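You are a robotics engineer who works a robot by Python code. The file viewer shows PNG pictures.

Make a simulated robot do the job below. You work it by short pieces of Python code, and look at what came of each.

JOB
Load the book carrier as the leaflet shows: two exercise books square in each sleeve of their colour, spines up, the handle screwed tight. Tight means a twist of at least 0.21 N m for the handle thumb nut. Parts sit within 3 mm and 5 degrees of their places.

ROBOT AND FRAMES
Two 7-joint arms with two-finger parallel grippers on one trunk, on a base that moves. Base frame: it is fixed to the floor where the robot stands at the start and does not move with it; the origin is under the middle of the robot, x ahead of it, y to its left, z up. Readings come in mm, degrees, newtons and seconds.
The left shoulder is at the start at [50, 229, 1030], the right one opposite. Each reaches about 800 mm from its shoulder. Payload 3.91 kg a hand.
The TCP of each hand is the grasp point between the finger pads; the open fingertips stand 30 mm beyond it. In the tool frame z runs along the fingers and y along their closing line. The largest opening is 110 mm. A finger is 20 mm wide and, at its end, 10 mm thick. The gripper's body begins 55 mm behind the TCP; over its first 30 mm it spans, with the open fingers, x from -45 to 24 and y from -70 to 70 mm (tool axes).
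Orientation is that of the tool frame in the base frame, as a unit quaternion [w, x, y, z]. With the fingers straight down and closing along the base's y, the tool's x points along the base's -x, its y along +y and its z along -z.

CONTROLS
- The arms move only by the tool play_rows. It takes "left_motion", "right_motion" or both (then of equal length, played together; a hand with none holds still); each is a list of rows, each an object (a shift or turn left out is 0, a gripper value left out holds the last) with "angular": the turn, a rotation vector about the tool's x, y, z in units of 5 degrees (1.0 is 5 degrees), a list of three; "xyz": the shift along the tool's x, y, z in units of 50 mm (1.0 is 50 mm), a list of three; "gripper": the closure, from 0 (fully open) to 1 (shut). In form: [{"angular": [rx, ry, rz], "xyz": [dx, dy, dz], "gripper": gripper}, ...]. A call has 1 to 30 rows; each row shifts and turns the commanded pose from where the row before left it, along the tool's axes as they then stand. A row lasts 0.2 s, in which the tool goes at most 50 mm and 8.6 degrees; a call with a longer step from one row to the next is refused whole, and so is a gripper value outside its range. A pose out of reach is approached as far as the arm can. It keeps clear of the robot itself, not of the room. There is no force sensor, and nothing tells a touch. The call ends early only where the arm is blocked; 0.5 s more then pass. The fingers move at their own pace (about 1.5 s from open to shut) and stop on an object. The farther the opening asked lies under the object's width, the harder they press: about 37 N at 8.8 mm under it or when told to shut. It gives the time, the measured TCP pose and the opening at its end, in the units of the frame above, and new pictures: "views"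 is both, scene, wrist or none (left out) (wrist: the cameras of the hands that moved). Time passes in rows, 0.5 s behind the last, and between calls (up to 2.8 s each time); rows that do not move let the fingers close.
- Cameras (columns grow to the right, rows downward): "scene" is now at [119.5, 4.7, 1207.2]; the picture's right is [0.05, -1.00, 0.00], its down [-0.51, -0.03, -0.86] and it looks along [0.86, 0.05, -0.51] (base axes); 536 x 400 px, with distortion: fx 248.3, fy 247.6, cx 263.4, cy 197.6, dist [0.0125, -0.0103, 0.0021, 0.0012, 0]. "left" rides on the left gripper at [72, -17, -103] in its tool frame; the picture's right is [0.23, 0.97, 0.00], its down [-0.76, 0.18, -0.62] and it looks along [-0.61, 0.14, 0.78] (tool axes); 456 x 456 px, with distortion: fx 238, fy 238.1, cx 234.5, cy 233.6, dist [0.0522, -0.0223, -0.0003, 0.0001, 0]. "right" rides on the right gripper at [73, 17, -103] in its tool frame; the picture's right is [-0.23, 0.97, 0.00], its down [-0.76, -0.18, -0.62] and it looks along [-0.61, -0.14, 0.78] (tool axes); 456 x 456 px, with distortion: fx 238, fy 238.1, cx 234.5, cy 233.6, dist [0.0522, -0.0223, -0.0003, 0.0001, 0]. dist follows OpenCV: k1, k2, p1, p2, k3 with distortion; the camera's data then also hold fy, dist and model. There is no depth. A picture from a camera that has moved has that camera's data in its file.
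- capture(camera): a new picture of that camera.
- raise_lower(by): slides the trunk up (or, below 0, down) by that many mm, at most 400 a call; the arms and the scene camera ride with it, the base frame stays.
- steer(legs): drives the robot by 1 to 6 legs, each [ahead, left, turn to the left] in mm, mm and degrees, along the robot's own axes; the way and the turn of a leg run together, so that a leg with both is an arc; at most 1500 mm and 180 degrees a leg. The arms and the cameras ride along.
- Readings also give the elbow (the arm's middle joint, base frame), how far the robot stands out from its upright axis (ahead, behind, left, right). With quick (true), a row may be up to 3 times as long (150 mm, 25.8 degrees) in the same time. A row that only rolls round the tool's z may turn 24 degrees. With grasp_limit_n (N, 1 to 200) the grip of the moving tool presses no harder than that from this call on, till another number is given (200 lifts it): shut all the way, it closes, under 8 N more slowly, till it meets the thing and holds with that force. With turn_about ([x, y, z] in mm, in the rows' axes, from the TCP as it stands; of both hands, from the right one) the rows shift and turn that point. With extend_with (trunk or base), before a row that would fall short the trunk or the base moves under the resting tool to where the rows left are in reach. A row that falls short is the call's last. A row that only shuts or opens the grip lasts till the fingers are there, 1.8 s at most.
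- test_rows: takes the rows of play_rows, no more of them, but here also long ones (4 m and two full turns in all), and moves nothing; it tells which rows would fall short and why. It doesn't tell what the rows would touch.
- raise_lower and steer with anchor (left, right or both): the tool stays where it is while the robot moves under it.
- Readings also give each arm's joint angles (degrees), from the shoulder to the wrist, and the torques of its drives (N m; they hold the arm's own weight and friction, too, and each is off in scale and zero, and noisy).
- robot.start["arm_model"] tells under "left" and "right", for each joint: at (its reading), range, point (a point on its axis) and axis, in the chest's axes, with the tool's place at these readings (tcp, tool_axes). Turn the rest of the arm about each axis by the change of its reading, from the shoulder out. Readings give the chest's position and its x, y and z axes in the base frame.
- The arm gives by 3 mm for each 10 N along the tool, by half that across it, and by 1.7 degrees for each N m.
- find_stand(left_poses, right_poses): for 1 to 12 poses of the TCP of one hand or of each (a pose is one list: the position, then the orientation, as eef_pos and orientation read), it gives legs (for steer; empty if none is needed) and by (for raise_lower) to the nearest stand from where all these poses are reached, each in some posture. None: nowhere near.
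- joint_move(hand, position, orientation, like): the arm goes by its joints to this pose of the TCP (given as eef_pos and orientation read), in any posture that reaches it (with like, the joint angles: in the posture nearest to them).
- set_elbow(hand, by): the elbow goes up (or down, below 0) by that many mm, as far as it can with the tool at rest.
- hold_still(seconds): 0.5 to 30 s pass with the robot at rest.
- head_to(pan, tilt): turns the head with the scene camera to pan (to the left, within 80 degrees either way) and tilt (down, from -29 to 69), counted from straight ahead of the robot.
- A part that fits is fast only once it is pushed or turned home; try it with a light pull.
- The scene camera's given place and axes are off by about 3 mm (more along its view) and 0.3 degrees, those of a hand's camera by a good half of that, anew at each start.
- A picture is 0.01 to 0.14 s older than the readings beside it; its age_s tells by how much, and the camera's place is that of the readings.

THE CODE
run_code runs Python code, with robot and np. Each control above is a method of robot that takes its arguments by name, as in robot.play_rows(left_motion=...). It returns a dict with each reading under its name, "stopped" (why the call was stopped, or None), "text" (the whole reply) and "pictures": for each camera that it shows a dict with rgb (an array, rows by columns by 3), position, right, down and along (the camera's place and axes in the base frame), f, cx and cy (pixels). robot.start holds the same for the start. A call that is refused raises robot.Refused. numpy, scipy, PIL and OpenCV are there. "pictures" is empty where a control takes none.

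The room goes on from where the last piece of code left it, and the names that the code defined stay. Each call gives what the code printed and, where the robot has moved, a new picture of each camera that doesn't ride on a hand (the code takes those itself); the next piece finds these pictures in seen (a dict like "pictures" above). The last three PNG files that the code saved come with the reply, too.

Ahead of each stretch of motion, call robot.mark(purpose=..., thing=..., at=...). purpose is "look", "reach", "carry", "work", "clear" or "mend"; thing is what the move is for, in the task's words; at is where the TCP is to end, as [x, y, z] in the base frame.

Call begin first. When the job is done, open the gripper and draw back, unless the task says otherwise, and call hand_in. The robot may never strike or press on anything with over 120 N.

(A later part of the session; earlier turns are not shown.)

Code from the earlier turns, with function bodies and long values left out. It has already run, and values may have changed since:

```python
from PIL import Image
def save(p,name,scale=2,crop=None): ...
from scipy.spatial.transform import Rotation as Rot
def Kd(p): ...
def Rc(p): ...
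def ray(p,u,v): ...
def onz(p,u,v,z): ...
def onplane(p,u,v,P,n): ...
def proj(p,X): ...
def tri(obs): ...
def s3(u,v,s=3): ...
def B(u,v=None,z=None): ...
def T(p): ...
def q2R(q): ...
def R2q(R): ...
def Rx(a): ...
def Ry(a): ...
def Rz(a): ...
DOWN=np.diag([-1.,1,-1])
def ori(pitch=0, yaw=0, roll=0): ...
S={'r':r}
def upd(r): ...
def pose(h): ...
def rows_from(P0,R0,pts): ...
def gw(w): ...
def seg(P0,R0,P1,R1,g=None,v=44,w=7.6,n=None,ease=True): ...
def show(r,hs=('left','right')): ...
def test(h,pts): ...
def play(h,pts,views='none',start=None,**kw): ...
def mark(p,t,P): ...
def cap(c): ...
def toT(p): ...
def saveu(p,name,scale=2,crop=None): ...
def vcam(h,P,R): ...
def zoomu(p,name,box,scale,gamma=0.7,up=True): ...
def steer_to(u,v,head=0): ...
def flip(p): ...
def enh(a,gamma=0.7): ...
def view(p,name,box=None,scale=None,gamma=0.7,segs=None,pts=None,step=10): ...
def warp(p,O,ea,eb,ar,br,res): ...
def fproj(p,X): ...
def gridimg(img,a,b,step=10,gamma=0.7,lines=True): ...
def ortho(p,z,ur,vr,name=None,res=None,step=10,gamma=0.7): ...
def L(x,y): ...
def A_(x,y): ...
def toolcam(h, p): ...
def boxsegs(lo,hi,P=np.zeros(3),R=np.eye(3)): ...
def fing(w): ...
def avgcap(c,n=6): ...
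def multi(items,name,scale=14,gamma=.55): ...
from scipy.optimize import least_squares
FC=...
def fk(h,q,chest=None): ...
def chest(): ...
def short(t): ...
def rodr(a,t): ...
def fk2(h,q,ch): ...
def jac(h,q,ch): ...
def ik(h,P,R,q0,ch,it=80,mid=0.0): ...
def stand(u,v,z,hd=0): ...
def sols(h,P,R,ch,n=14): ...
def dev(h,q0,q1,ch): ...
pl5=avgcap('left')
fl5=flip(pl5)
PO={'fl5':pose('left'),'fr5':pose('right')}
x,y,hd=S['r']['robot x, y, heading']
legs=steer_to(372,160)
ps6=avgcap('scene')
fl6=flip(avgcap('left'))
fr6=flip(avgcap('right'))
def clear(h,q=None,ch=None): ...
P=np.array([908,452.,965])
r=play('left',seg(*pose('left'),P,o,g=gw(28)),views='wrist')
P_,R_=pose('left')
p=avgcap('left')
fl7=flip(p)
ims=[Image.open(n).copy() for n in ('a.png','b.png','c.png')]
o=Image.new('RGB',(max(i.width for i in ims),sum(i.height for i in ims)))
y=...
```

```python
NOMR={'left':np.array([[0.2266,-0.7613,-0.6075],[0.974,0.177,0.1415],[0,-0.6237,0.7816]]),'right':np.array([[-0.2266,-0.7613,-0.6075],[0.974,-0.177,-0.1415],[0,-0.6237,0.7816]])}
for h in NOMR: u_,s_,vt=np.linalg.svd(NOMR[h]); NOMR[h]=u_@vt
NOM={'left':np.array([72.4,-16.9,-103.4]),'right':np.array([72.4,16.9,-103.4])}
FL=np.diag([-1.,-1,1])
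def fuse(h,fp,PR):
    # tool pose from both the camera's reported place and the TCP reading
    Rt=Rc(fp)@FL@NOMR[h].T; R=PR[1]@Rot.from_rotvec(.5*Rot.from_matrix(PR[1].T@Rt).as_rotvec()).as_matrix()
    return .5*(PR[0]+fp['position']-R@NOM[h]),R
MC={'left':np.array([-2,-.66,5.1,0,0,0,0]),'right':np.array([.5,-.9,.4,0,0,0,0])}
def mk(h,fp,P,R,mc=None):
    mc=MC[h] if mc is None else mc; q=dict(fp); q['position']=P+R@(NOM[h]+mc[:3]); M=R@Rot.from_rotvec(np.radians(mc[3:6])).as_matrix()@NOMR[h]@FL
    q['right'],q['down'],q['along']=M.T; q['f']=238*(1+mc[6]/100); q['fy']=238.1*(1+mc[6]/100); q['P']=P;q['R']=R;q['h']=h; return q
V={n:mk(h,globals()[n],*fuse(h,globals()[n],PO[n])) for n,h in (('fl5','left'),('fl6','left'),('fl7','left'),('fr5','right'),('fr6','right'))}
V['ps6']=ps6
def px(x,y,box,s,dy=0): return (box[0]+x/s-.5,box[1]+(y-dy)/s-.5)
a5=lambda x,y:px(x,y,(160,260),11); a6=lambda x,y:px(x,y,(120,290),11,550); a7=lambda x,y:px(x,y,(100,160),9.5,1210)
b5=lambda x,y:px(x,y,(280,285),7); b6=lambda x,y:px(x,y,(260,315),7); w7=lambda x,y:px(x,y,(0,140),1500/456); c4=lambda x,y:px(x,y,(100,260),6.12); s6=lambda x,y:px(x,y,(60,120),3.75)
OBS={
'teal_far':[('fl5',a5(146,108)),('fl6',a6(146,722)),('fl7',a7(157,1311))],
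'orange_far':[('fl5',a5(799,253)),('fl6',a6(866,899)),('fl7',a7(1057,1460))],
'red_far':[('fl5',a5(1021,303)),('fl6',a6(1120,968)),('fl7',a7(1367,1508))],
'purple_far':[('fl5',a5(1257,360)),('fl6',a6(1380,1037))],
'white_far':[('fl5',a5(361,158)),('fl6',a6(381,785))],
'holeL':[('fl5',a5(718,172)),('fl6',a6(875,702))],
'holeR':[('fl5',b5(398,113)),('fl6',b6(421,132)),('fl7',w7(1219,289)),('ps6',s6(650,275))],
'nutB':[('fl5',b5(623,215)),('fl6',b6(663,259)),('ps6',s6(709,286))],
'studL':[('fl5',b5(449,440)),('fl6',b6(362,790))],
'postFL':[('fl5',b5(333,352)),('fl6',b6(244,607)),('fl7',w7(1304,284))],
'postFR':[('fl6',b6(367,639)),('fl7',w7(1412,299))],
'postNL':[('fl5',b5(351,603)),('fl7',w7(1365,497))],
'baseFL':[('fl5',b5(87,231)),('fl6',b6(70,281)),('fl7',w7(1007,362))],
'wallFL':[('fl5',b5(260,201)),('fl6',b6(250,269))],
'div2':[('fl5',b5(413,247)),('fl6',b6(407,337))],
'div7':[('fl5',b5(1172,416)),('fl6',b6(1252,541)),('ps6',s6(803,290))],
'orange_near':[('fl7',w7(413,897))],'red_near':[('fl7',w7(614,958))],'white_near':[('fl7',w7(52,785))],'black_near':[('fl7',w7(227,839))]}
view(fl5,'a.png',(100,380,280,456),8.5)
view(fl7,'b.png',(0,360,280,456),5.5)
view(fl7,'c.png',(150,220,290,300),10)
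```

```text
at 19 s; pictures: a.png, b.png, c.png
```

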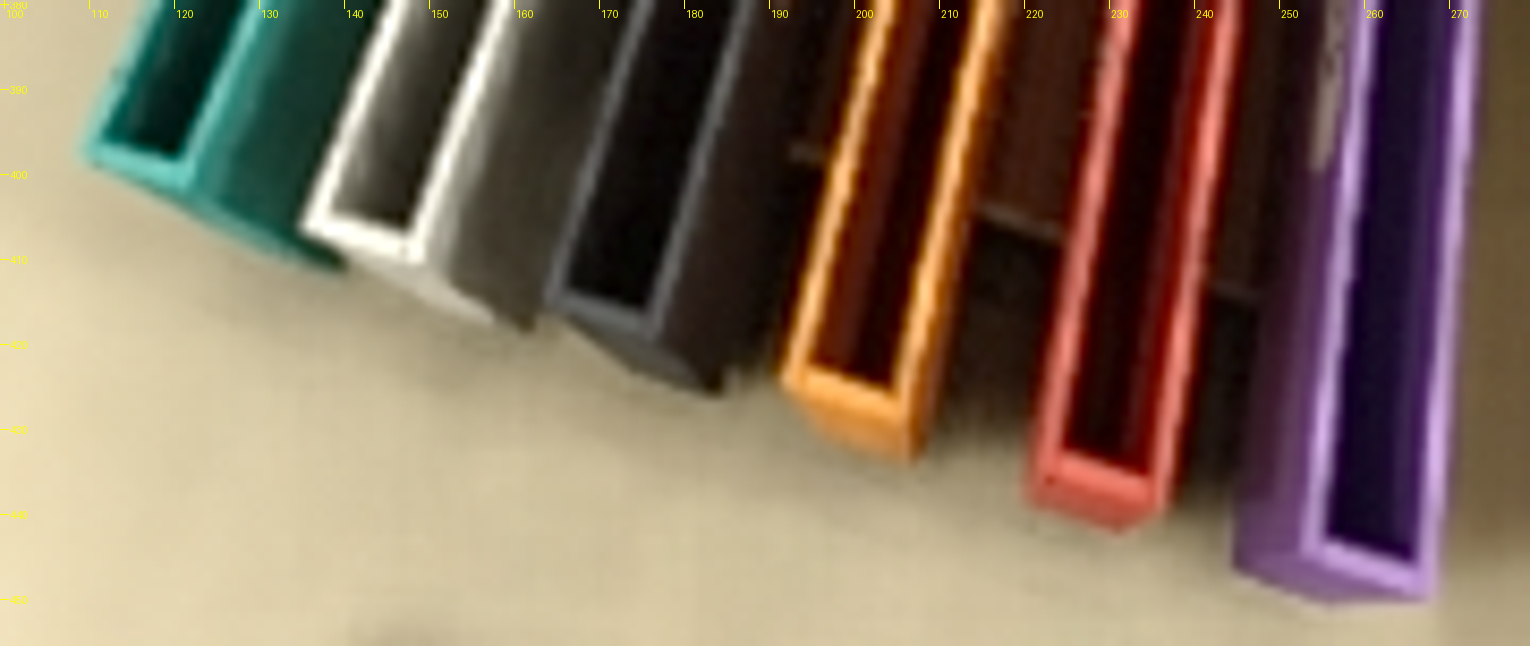

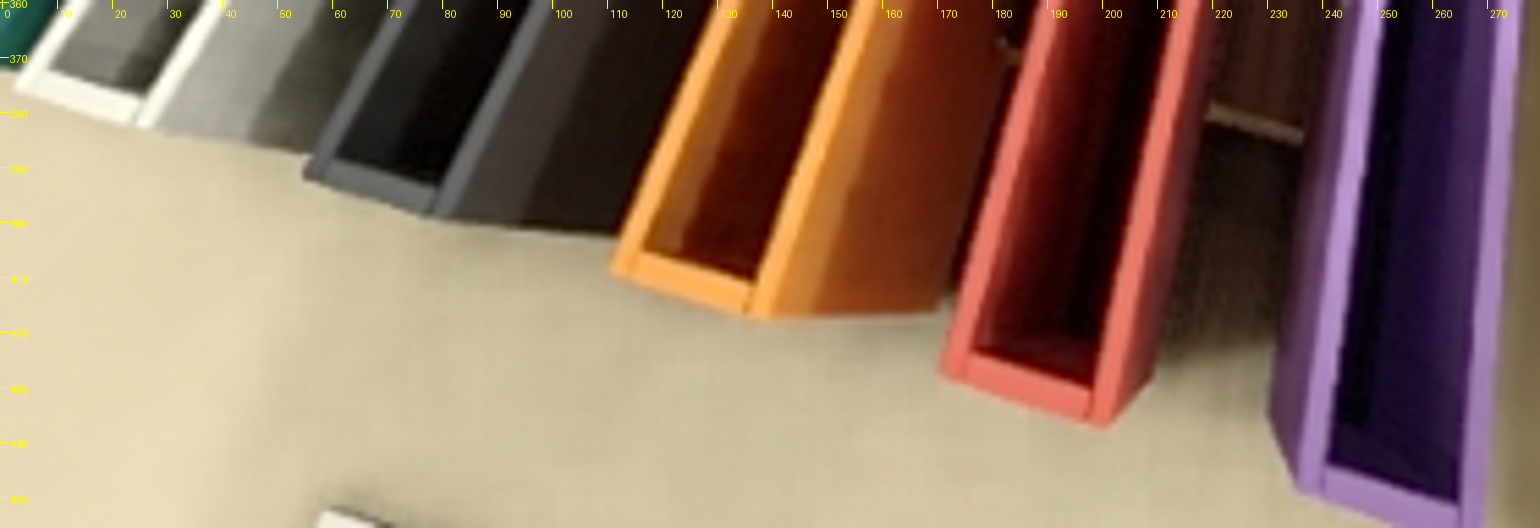

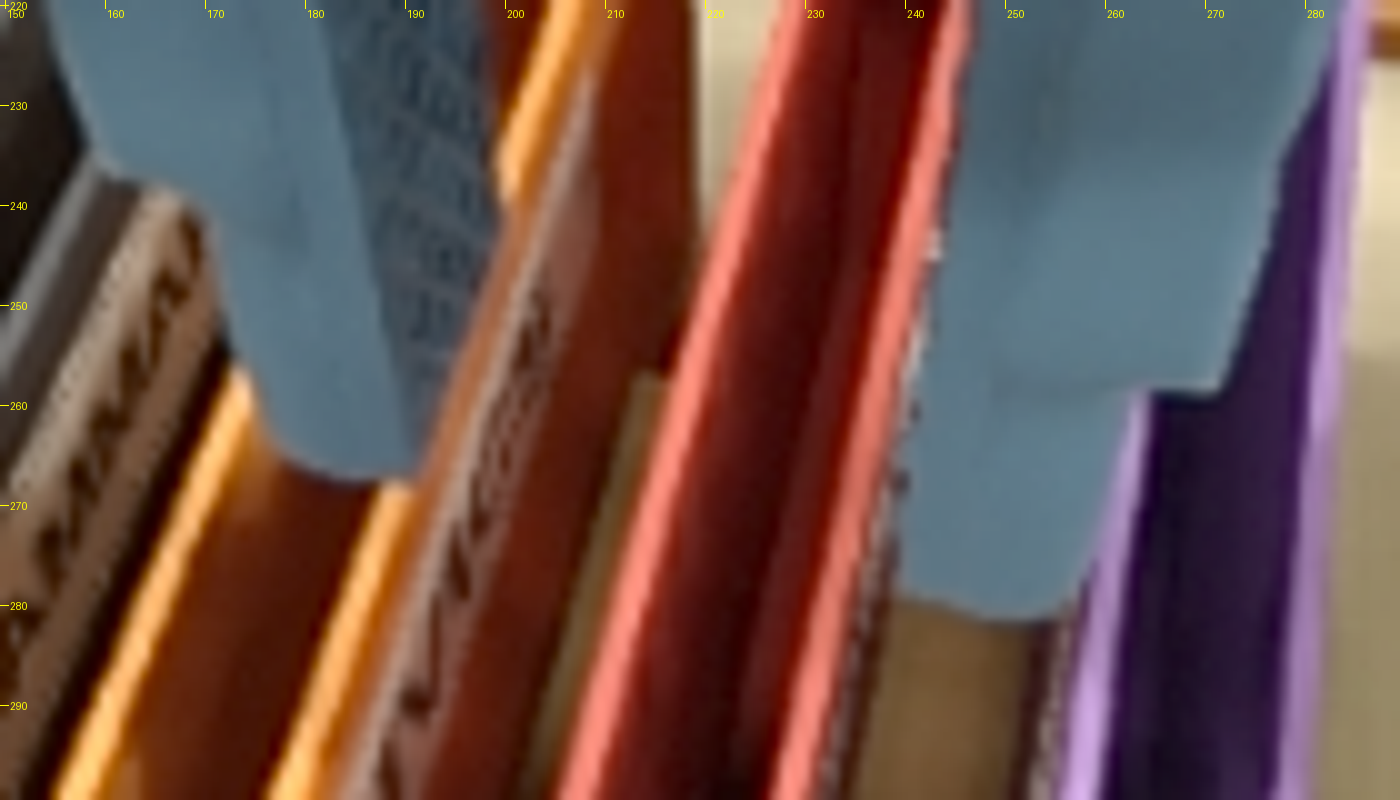

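```python
n5=lambda x,y:px(x,y,(100,380),8.5); n7=lambda x,y:px(x,y,(0,360),5.5)
OBS.update({'orange_near':[('fl5',n5(848,391)),('fl7',n7(693,283))],'red_near':[('fl5',n5(1105,474)),('fl7',n7(1033,389))],'white_near':[('fl5',n5(364,236)),('fl7',n7(88,99))],'black_near':[('fl5',n5(606,316)),('fl7',n7(379,189))],'purple_near':[('fl5',n5(1371,568)),('fl7',n7(1392,502))]})
FING={'left':[([s[0]*9.5,s[1]*55.02,30],uv) for s,uv in FC['left']]+[([9.5,14,30],(190.6,267.8)),([9.5,-14,30],(238.5,278.7))],
      'right':[([s[0]*9.5,s[1]*55.02,30],uv) for s,uv in FC['right']]}
def BA(OBS,verbose=True):
    names=[n for n in OBS if len(OBS[n])>1]; vs=sorted({v for n in names for v,_ in OBS[n]})
    X0=np.array([tri([(V[v],*uv) for v,uv in OBS[n]])[0] for n in names])
    def unpack(x):
        mc={'left':x[:7],'right':x[7:14]}; cams={}
        for i,v in enumerate(vs):
            d=x[14+6*i:20+6*i]; p=V[v]; dR=Rot.from_rotvec(np.radians(d[3:])).as_matrix()
            if 'h' in p: cams[v]=mk(p['h'],p,p['P']+d[:3],dR@p['R'],mc[p['h']])
            else:
                q=dict(p); q['position']=p['position']+d[:3]; q['right'],q['down'],q['along']=(dR@Rc(p)).T; cams[v]=q
        return mc,cams,x[14+6*len(vs):].reshape(-1,3)
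    def f(x):
        mc,cams,X=unpack(x); e=[(fproj(cams[v],X[i])[0]-uv)/.35 for i,n in enumerate(names) for v,uv in OBS[n]]
        for h in mc:
            c=mk(h,V['fl5'] if h=='left' else V['fr5'],np.zeros(3),np.eye(3),mc[h]); e+=[(fproj(c,np.array(X_,float))[0]-uv)/.35 for X_,uv in FING[h]]
            e.append(mc[h]/[3,3,3,.2,.2,.2,.4])
        for i,v in enumerate(vs): e.append(x[14+6*i:20+6*i]/([.5,.5,.5,.1,.1,.1] if 'h' in V[v] else [3,3,3,.3,.3,.3]))
        return np.concatenate(e)
    x0=np.concatenate([MC['left'],MC['right'],np.zeros(6*len(vs)),X0.ravel()])
    res=least_squares(f,x0,loss='soft_l1'); mc,cams,X=unpack(res.x)
    if verbose:
        print({h:np.round(mc[h],2).tolist() for h in mc})
        for i,v in enumerate(vs): print(v,np.round(res.x[14+6*i:20+6*i],2).tolist())
        for i,n in enumerate(names): print(n,X[i],[round(float(np.linalg.norm(fproj(cams[v],X[i])[0]-uv)),1) for v,uv in OBS[n]])
    return mc,cams,dict(zip(names,X))
mc,cams,X=BA(OBS)
```

```text
{'left': [-2.18, -0.84, 5.46, 0.03, 0.11, -0.09, 0.03], 'right': [0.88, -0.34, 0.81, 0.01, 0.0, 0.0, 0.04]}
fl5 [-0.02, 0.04, -0.15, 0.05, -0.0, -0.01]
fl6 [-0.12, 0.02, 0.12, 0.0, 0.01, -0.05]
fl7 [0.14, -0.05, -0.0, -0.02, 0.02, 0.04]
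ps6 [0.32, -0.2, 1.19, -0.05, -0.05, 0.13]
teal_far [1018.8  594.5  888. ] [0.1, 0.0, 0.0]
orange_far [1018.4  486.4  887.1] [0.2, 0.2, 0.0]
red_far [1017.3  451.   888.2] [0.3, 0.6, 0.3]
purple_far [1016.3  414.6  889.4] [0.3, 0.2]
white_far [1017.2  557.5  889.5] [0.0, 0.0]
holeL [1089.2  510.8  785. ] [0.1, 0.1]
holeR [1086.9  272.6  786. ] [0.1, 0.1, 0.2, 0.1]
nutB [1068.3  215.9  790.2] [0.1, 0.1, 0.3]
studL [921.9 349.1 977.5] [0.3, 0.2]
postFL [941.8 357.  952.3] [0.3, 0.8, 0.1]
postFR [942.2 340.3 952.2] [0.0, 0.0]
postNL [903.2 356.9 951.7] [0.2, 0.1]
baseFL [1027.1  362.3  789.1] [0.1, 0.1, 0.1]
wallFL [1027.8  327.6  828.9] [0.1, 0.0]
div2 [1016.8  297.9  845.8] [0.3, 0.3]
div7 [1020.4  129.8  842.8] [0.2, 0.2, 0.8]
orange_near [828.9 488.6 888.3] [0.0, 0.0]
red_near [828.5 452.3 888.2] [0.3, 0.1]
white_near [829.7 560.7 887.6] [0.0, 0.0]
black_near [829.2 523.8 889.6] [0.4, 0.1]
purple_near [827.9 416.1 883.4] [0.3, 0.1]
at 19 s; pictures: none, as the robot has not moved
```

```python
MC=mc; V.update(cams)
c=mk('left',fl7,np.zeros(3),np.eye(3))
for q in [(271.5,258.3),(263.5,258.3),(257,278),(158,236),(170,240),(289,200),(139,175)]: print(q,onplane(c,*q,[10,0,0],[1,0,0]))
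print('orange bottom',onplane(V['fl7'],*n7(936,309),[0,479.9,0],[0,1,0]),'top corners',[onz(V['fl7'],*n7(*q),888.3) for q in [(608,272),(769,320),(940,376),(1108,430),(975,346),(1095,391)]])
print('rack',[onz(V['fl7'],*n7(1255,125),z) for z in (800,810,820)])
a=ortho(V['fl5'],845,(820,1040),(110,350),res=.3); b=ortho(V['fl6'],845,(820,1040),(110,350),res=.3)
def hcat(ims,name):
    o=Image.new('RGB',(sum(i.width for i in ims),max(i.height for i in ims)));x=0
    for i in ims:o.paste(i,(x,0));x+=i.width
    o.save(name)
hcat([a,b],'a.png')
ortho(V['fl7'],845,(820,1040),(220,380),'b.png',res=.2)
```

```text
(271.5, 258.3) [ 10.  -28.2   0.7]
(263.5, 258.3) [ 10.  -24.7   2.1]
(257, 278) [ 10.  -24.2  23.8]
(158, 236) [10.  28.8  1. ]
(170, 240) [10.  22.6  2.6]
(289, 200) [ 10.  -27.6 -38.7]
(139, 175) [ 10.   27.5 -38.9]
orange bottom [828.2 479.9 786. ] top corners [array([827.9, 497.5, 888.3]), array([827.9, 479.8, 888.3]), array([827.5, 461.5, 888.3]), array([827.3, 444.2, 888.3]), array([830.3, 458.8, 888.3]), array([829.7, 446.2, 888.3])]
rack [array([861.6, 434.6, 800. ]), array([860.7, 434.6, 810. ]), array([859.9, 434.7, 820. ])]
at 19 s; pictures: a.png, b.png
```

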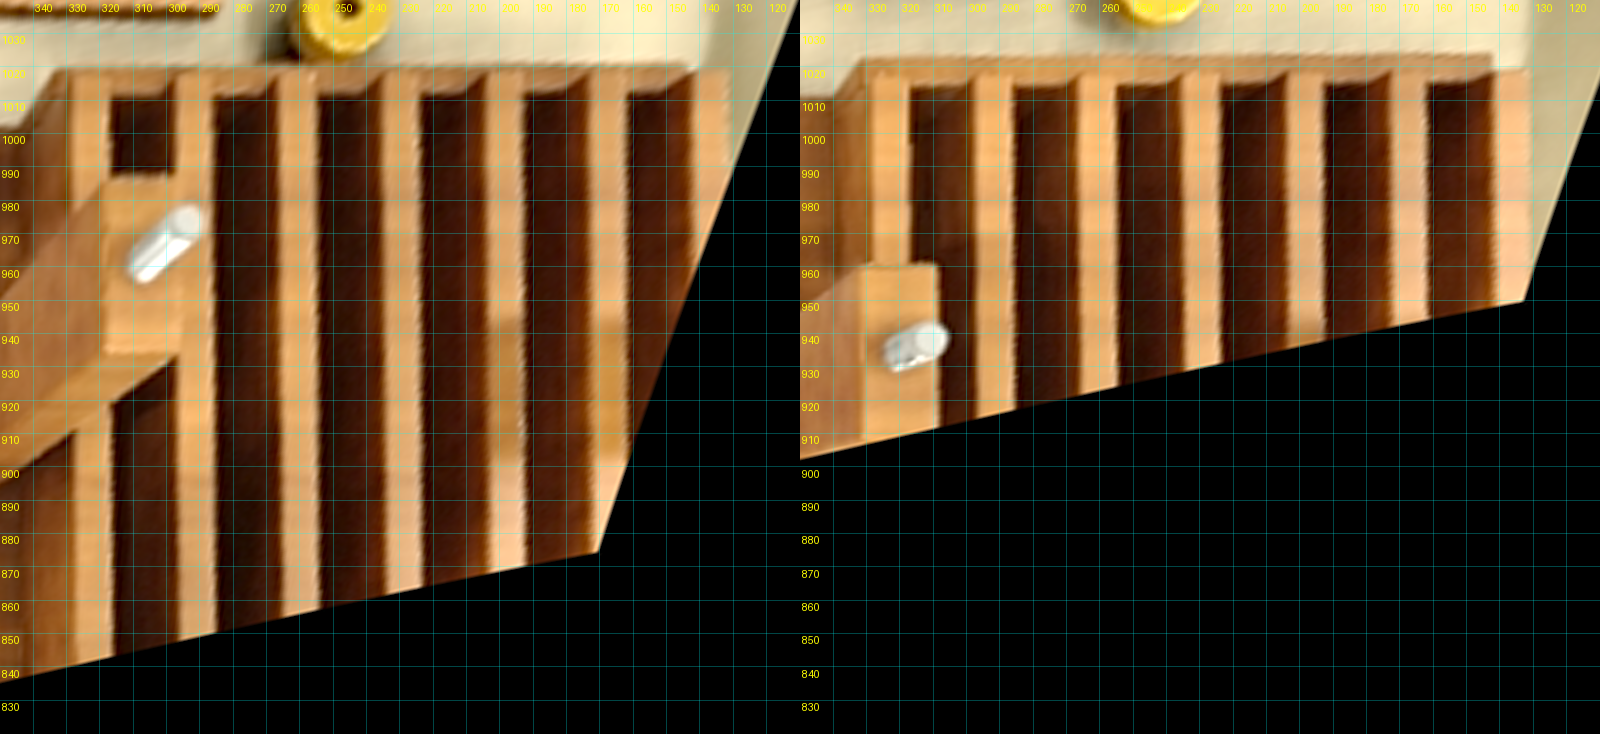

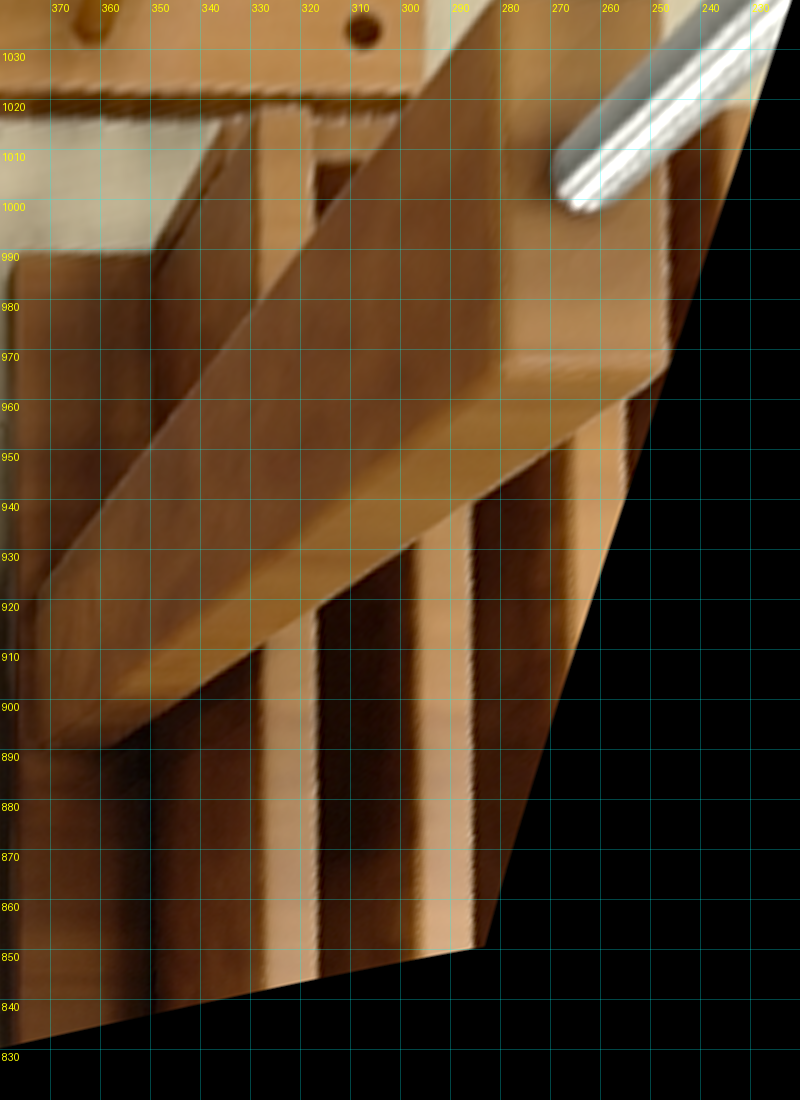

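```python
def acap(c,n=4):
    ps_=[cap(c) for i in range(n)]; q=dict(ps_[-1]); q['rgb']=np.mean([p['rgb'] for p in ps_],0).astype(np.float32); return q
EST={}
def look(h,n=4):
    fp=flip(acap(h,n)); P,R=fuse(h,fp,pose(h)); EST[h]=(S['r']['time'],P,R); return mk(h,fp,P,R)
def cur(h):
    if h not in EST or EST[h][0]!=S['r']['time']: look(h,1)
    return EST[h][1],EST[h][2]
def path(P0,R0,wps):
    pts=[]
    for w in wps:
        P1,R1=np.array(w[0],float),w[1]; kw=dict(w[2]) if len(w)>2 else {}
        pts+=seg(P0,R0,P1,R1,**kw); P0,R0=P1,R1
    return pts
def go(h,wps,**kw):
    st=cur(h); r=play(h,path(*st,wps),start=st,**kw); P,R=cur(h)
    print('  est',P,'err',np.round(P-wps[-1][0],1),np.round(np.degrees(Rot.from_matrix(R@wps[-1][1].T).as_rotvec()),2).tolist(),'leaflet',clear(h),'chest z',r['chest position'][2]); return r
def grip(h,w,**kw):
    r=upd(robot.play_rows(**{h+'_motion':[{'gripper':gw(w)}]},**kw)); print(h,'grip',r[h+'_grip_width'],'t',r['time'],r['stopped']); return r
RACK={'teal':595.6,'white':559.4,'black':523.3,'orange':487.5,'red':451.6,'purple':415.4}; RY=-0.6; RU=923.1
SLOT={c:306.6-31.05*i for i,c in enumerate(['red','teal','orange','purple','white','black'])}; CY=0.3; CU=922.5
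GO=-57.
def rackP(c,z): return np.array([RU,RACK[c],z])+Rz(RY)@[GO,0,0]
def slotP(c,z,off=GO): return np.array([CU,SLOT[c],z])+Rz(CY)@[off,0,0]
o=ori(0,RY)
mark('reach','red sleeve',rackP('red',900))
go('left',[(rackP('red',932),o,dict(v=30)),(rackP('red',900),o,dict(v=16))])
p=look('left'); 
def slv(C,yaw): return boxsegs([-96,-8.75,-102],[96,8.75,0],np.array(C,float),Rz(yaw))
view(p,'a.png',(0,140,456,456),segs=slv([RU,RACK['red'],888.3],RY))
```

```text
t 20.4 stopped None
left [866.6 452.1 901.2] x [-1.0, 0.014, 0.002] y [0.014, 1.0, -0.0] z [-0.002, -0.0, -1.0] w 28.0 q [69.5, 48.1, -93.0, 83.3, 78.0, -70.6, 36.9] elb [ 632.8  610.6 1197.4]
  est [866.7 452.2 901. ] err [ 0.6 -0.   1. ] [0.03, 0.18, -0.15] leaflet 96 chest z 1273.6
at 20 s; pictures: scene, a.png
```

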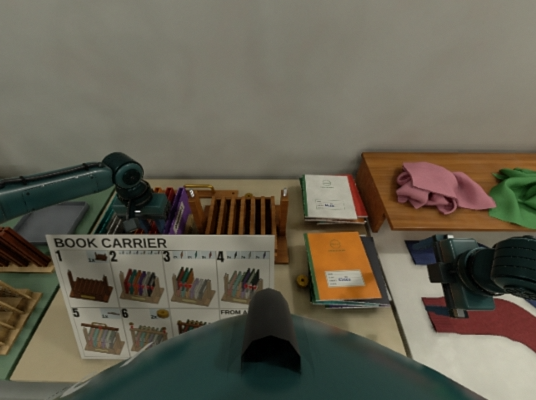

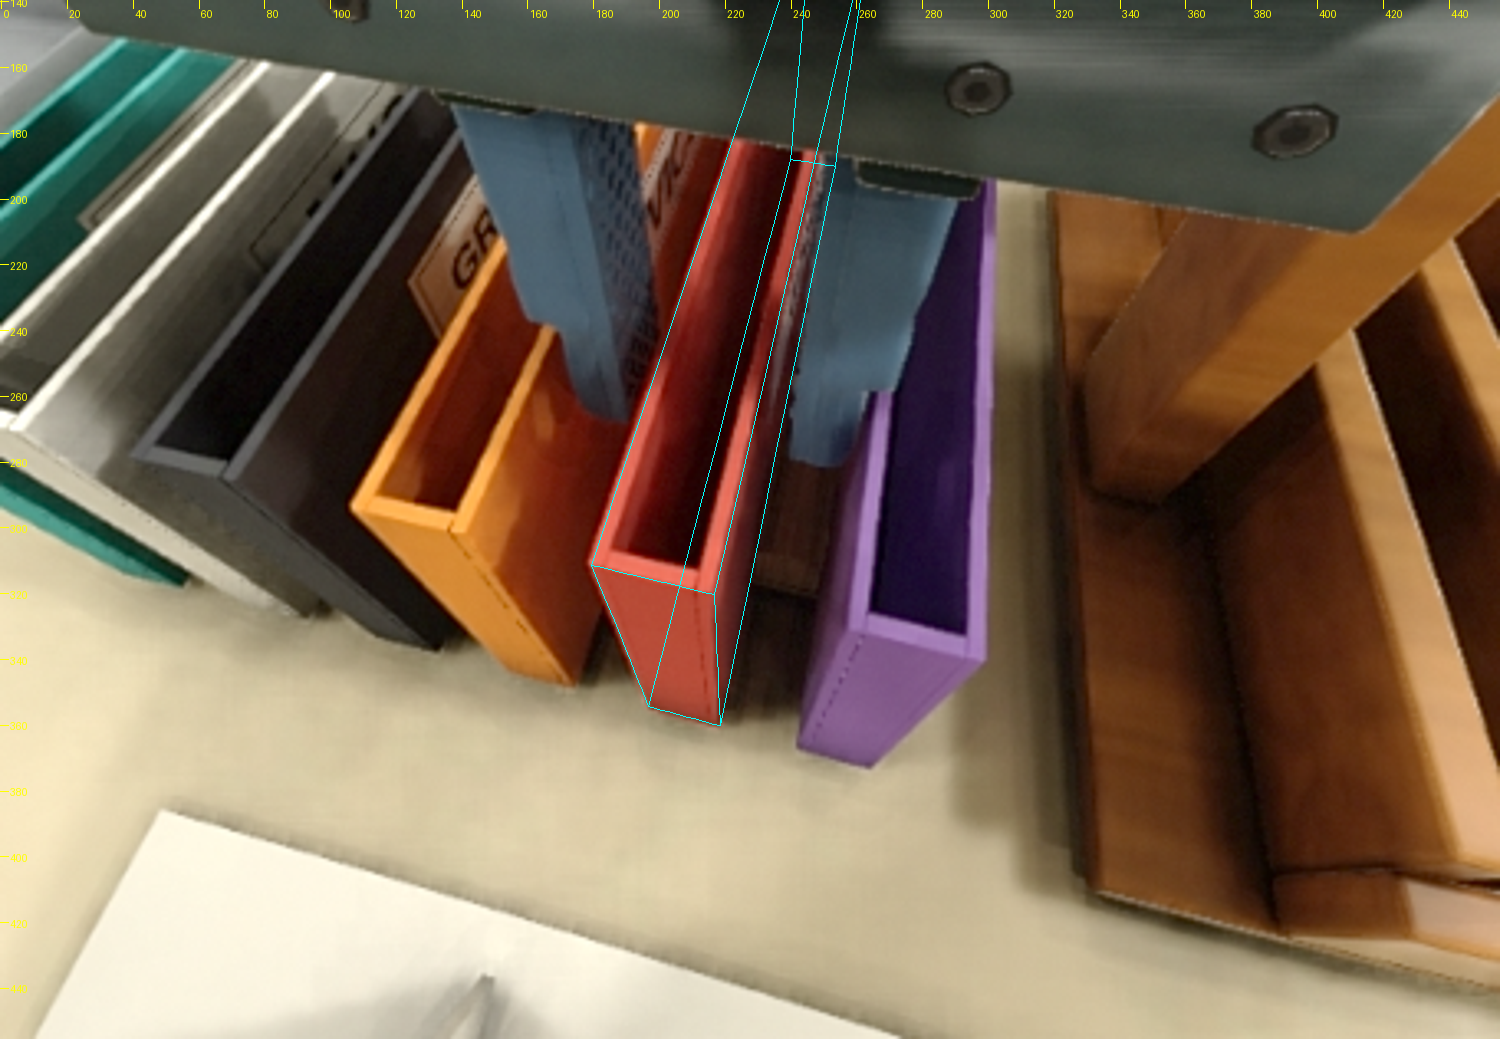

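```python
def flow(P0,R0,wps,acc=16.):
    # wps: (P,R,{v:mm/row, b:blend radius at this point, g:gripper, w:deg/row}); one flowing path with rounded corners
    Ps=[np.array(P0,float)]+[np.array(w[0],float) for w in wps]; Rs=[R0]+[w[1] for w in wps]; K=[{}]+[dict(w[2]) if len(w)>2 else {} for w in wps]
    n=len(wps); rv=[Rot.from_matrix(Rs[i].T@Rs[i+1]).as_rotvec() for i in range(n)]
    Ls=[max(np.linalg.norm(Ps[i+1]-Ps[i]),np.degrees(np.linalg.norm(rv[i]))*K[i+1].get('v',46)/K[i+1].get('w',8.0),1e-3) for i in range(n)]
    cum=np.concatenate([[0],np.cumsum(Ls)]); s=np.linspace(0,cum[-1],max(20,int(cum[-1]*2)))
    prog=np.zeros((len(s),n))
    bl=[0]+[min(K[i].get('b',0),Ls[i-1]*.5,Ls[i]*.5) for i in range(1,n)]+[0]
    def ramp(x,b): return np.maximum(x,0) if b<=0 else np.where(x<-b,0,np.where(x>b,x,(x+b)**2/(4*b)))
    for i in range(n): prog[:,i]=(ramp(s-cum[i],bl[i])-ramp(s-cum[i+1],bl[i+1]))/Ls[i]
    idx=np.clip(np.searchsorted(cum,s,side='right')-1,0,n-1); vm=np.array([K[i+1].get('v',46) for i in idx],float); ds=s[1]-s[0]
    for i in range(1,n):
        if bl[i]==0 and 'b' not in K[i]:
            a,b=Ps[i]-Ps[i-1],Ps[i+1]-Ps[i]
            if a@b<.9*np.linalg.norm(a)*np.linalg.norm(b): vm[np.argmin(abs(s-cum[i]))]=3
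    vm[0]=vm[-1]=2
    for k in range(1,len(s)): vm[k]=min(vm[k],np.sqrt(vm[k-1]**2+2*acc*ds))
    for k in range(len(s)-2,-1,-1): vm[k]=min(vm[k],np.sqrt(vm[k+1]**2+2*acc*ds))
    t=np.concatenate([[0],np.cumsum(ds*2/(vm[1:]+vm[:-1]))]); N=max(1,int(np.ceil(t[-1]-.15))); out=[]
    for tk in np.linspace(0,t[-1],N+1)[1:]:
        pr=[np.interp(tk,t,prog[:,i]) for i in range(n)]; P=Ps[0]+sum(pr[i]*(Ps[i+1]-Ps[i]) for i in range(n)); R=Rs[0]
        for i in range(n): R=R@Rot.from_rotvec(rv[i]*pr[i]).as_matrix()
        j=int(np.clip(np.searchsorted(cum,np.interp(tk,t,s)-1e-6)-1,0,n-1)); g=None
        for i in range(j+1):
            if 'g' in K[i+1]: g=K[i+1]['g']
        out.append((P,R,g))
    return out
def go(h,wps,**kw):
    st=cur(h); r=play(h,flow(*st,wps),start=st,**kw); P,R=cur(h)
    print('  est',P,'err',np.round(P-wps[-1][0],1),np.round(np.degrees(Rot.from_matrix(R@wps[-1][1].T).as_rotvec()),2).tolist(),'leaflet',clear(h),'chest z',r['chest position'][2]); return r
def carrier_segs():
    out=[];Rr=Rz(CY);C=np.array([CU,0,0])
    for c,v in SLOT.items():
        C=np.array([CU,v,0]); 
        for s_ in (-10,10): out.append((C+Rr@[-96,s_,845],C+Rr@[96,s_,845]))
        for s_ in (-97.3,97.3): out.append((C+Rr@[s_,-10,829],C+Rr@[s_,10,829]))
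    return out
def held(h,C_tool,R_tool,lo,hi):
    P,R=cur(h); return boxsegs(lo,hi,P+R@C_tool,R@R_tool)
P,R=cur('left'); HC=R.T@(np.array([RU,RACK['red'],888.3])-P); HC[1]=0; print(HC)
mark('reach','red sleeve',P)
grip('left',0,grasp_limit_n=25)
o=ori(0,RY);o2=ori(0,CY)
wps=[(rackP('red',960),o,dict(v=30,b=0)),(rackP('red',1125),o,dict(b=30)),(slotP('red',1125),o2,dict(b=15)),(slotP('red',970),o2,dict(v=40))]
pts=flow(*cur('left'),wps); print(np.array([p[0] for p in pts]))
```

```text
[-56.5   0.   12.6]
left grip 17.1 t 21.4 None
[[ 866.4  451.5  911.3]
 [ 866.3  451.8  936. ]
 [ 866.1  452.2  965.7]
 [ 866.1  452.2 1005.6]
 [ 866.1  452.2 1050.7]
 [ 866.1  452.2 1095.9]
 [ 866.   434.5 1123.4]
 [ 865.9  391.  1125. ]
 [ 865.7  345.9 1125. ]
 [ 865.5  308.4 1119.1]
 [ 865.5  306.3 1081.9]
 [ 865.5  306.3 1042.6]
 [ 865.5  306.3 1004.7]
 [ 865.5  306.3  979.7]
 [ 865.5  306.3  970. ]]
at 21 s; pictures: scene
```

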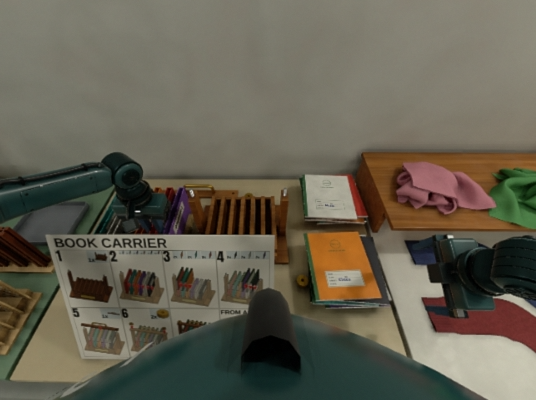

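```python
print(test('left',pts))
mark('carry','red sleeve',slotP('red',903))
go('left',wps)
p=look('left'); 
SL=([-96,-8.75,-102],[96,8.75,0])
view(p,'a.png',(100,200,360,400),segs=carrier_segs()+held('left',HC,DOWN,*SL))
view(p,'b.png',(100,200,360,400))
```

```text
every row is in reach
t 24.8 stopped None
left [864.8 307.6 967.1] x [-1.0, -0.008, 0.002] y [-0.008, 1.0, -0.0] z [-0.002, -0.0, -1.0] w 17.1 q [76.2, 33.4, -91.9, 89.1, 78.6, -80.5, 57.2] elb [ 685.5  543.3 1210.5]
  est [864.5 307.5 967.5] err [-1.   1.2 -2.5] [-0.03, 0.11, 0.14] leaflet 146 chest z 1275.8
at 25 s; pictures: scene, a.png, b.png
```

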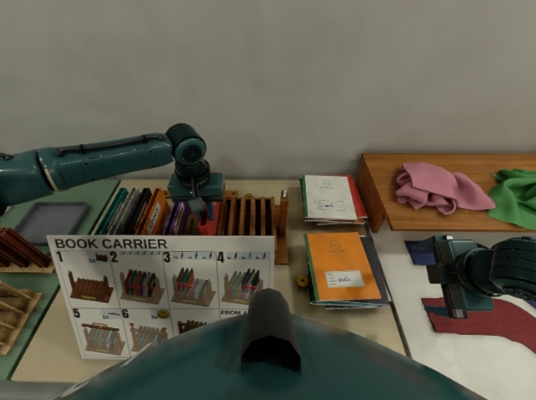

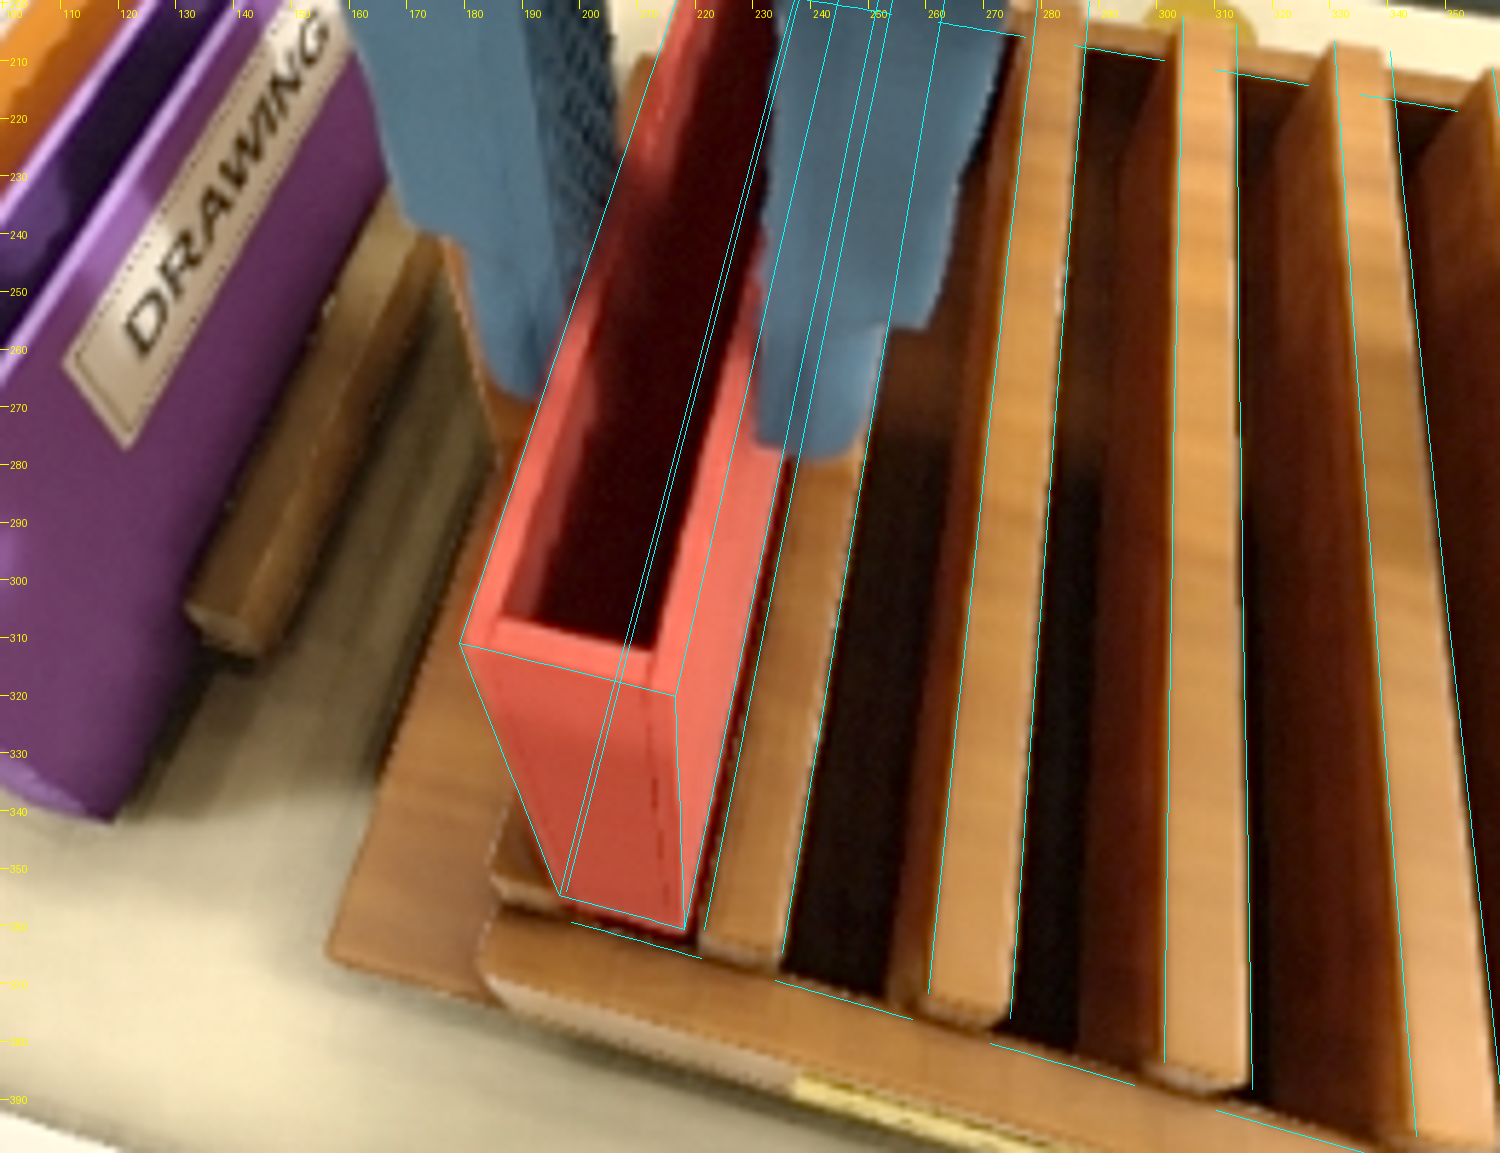

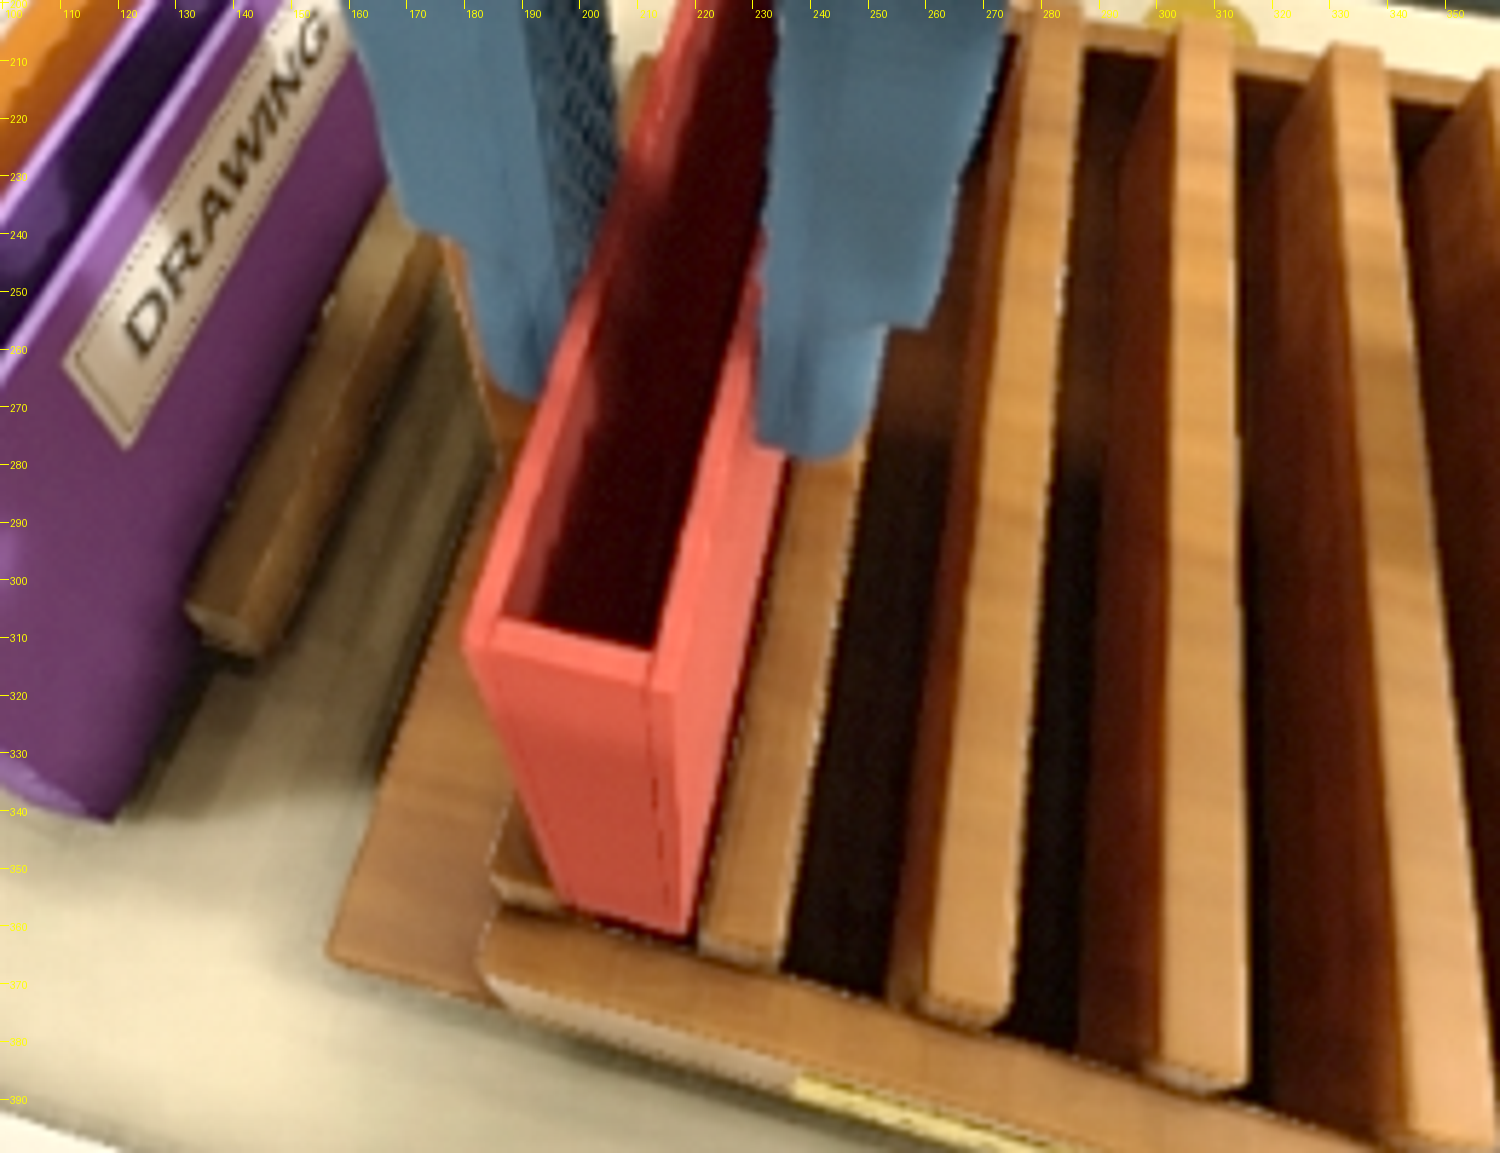

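```python
from scipy.ndimage import gaussian_filter1d, map_coordinates
from scipy.signal import find_peaks
def samp(p,X):
    uv=fproj(p,X.reshape(-1,3)); a=p['rgb'].astype(np.float32)
    return np.stack([map_coordinates(a[...,k],[uv[:,1],uv[:,0]],order=1,mode='nearest') for k in range(3)],-1).reshape(X.shape[:-1]+(3,))
def profile(p,A,Bq,d,rng_,n=25,res=.05):
    t=np.arange(rng_[0],rng_[1],res); X=np.linspace(A,Bq,n)[:,None,:]+t[None,:,None]*np.array(d,float); return t,samp(p,X).mean(0)
def edges(p,A,Bq,d,rng_,thr=.15,sig=.35,n=25,k=None):
    t,c=profile(p,np.array(A,float),np.array(Bq,float),d,rng_,n); g=gaussian_filter1d(c,sig/.05,axis=0,order=1)/.05; m=np.linalg.norm(g,axis=1)
    pk,_=find_peaks(m,height=thr*m.max(),prominence=.08*m.max())
    if k: pk=np.sort(pk[np.argsort(-m[pk])[:k]])
    return [(round(float(t[i]),2),round(float(m[i]*np.sign(g[i].sum())))) for i in pk]
for u0,u1 in ((835,860),(890,915),(985,1012)): print(u0,edges(p,[u0,0,845],[u1,0,845],[0,1,0],(185,297),thr=.2))
for c in ('teal','orange','purple'):
    v=SLOT[c]; print(c,edges(p,[0,v-3,829],[0,v+6,829],[1,0,0],(810,835)),edges(p,[0,v-1,829],[0,v+7,829],[1,0,0],(1008,1035)))
print('div ends',edges(p,[0,257,845],[0,263,845],[1,0,0],(815,835)),edges(p,[0,226,845],[0,232,845],[1,0,0],(1008,1030)))
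P,R=cur('left'); zb=P[2]-114.6
print('sleeve bottom',edges(p,[0,P[1]-6,zb],[0,P[1]+6,zb],[1,0,0],(815,835)),edges(p,[830,0,zb],[850,0,zb],[0,1,0],(290,305)))
V['c1']=p
ortho(p,829,(805,850),(200,340),'a.png',step=5)
```

```text
835 [(192.85, 88), (203.5, -44), (223.5, 86), (234.4, -42), (254.4, 68), (265.25, -41), (285.1, 58)]
890 [(193.2, 51), (203.85, -32), (224.05, 55), (234.65, -43), (254.8, 59), (265.7, -34), (285.6, 45)]
985 [(193.9, 49), (204.65, -34), (224.35, 54), (235.85, -52), (255.45, 35), (266.25, -18), (269.3, -15), (272.85, 19)]
teal [(812.45, 69), (814.65, -41), (826.15, -38)] [(1032.5, 10), (1034.4, -14)]
orange [(812.65, 61), (814.8, -53), (816.55, -12), (826.15, -36)] [(1020.75, 22), (1029.05, 28)]
purple [(810.5, -16), (813.05, 53), (815.15, -56), (816.85, -13), (826.65, -45)] [(1020.55, 23), (1029.15, 11)]
div ends [(816.65, -5), (822.8, -30), (824.65, 23), (826.85, 23)] [(1019.5, -5), (1026.1, 25)]
sleeve bottom [(815.55, -8), (821.2, -16), (823.95, 46)] [(295.6, -20), (298.3, 60)]
at 25 s; pictures: a.png
```

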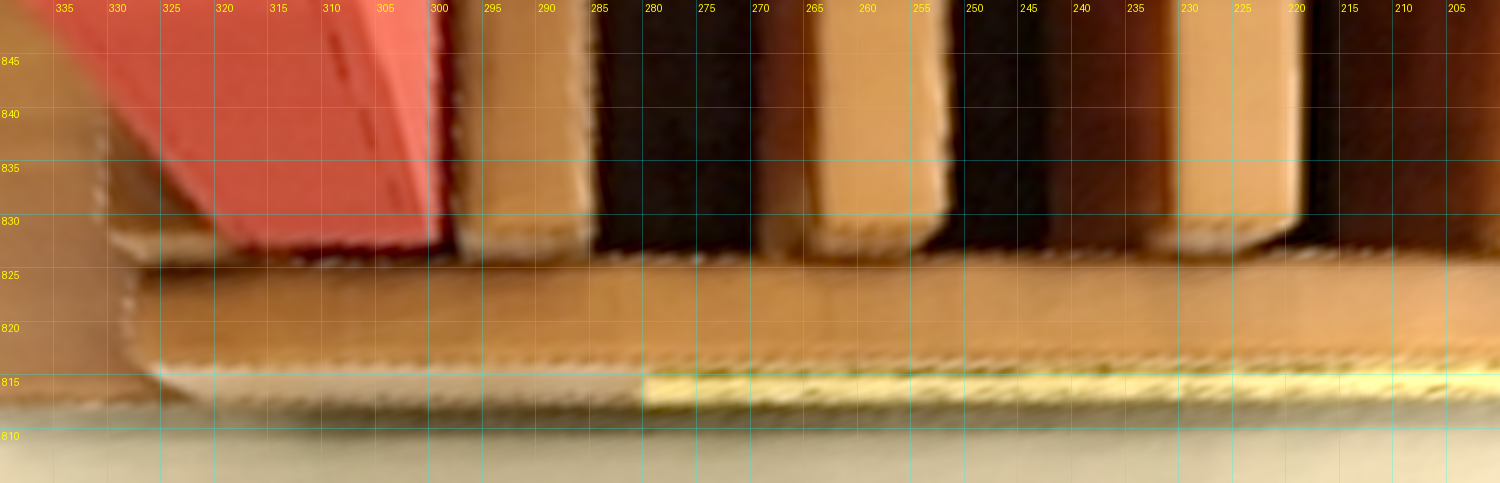

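```python
CU=923.0; CY=0.42; SLOT={c:306.7-30.95*i for i,c in enumerate(['red','teal','orange','purple','white','black'])}
o2=cur('left')[1]; o2=ori(0,CY)
go('left',[([867.6,306.3,964],o2,dict(v=8,b=2)),([867.6,306.3,932],o2,dict(v=14))])
p=look('left'); view(p,'a.png',(100,200,360,400),segs=carrier_segs()+held('left',HC,DOWN,*SL))
```

```text
t 25.9 stopped None
left [861.5 305.4 935.1] x [-1.0, -0.006, 0.006] y [-0.006, 1.0, 0.003] z [-0.006, 0.003, -1.0] w 17.1 q [73.0, 31.7, -92.9, 86.2, 76.3, -77.9, 56.6] elb [ 688.6  536.5 1196.4]
  est [862.  305.3 935.9] err [-5.6 -1.   3.9] [0.16, 0.38, -0.09] leaflet 123 chest z 1276.6
at 26 s; pictures: scene, a.png
```

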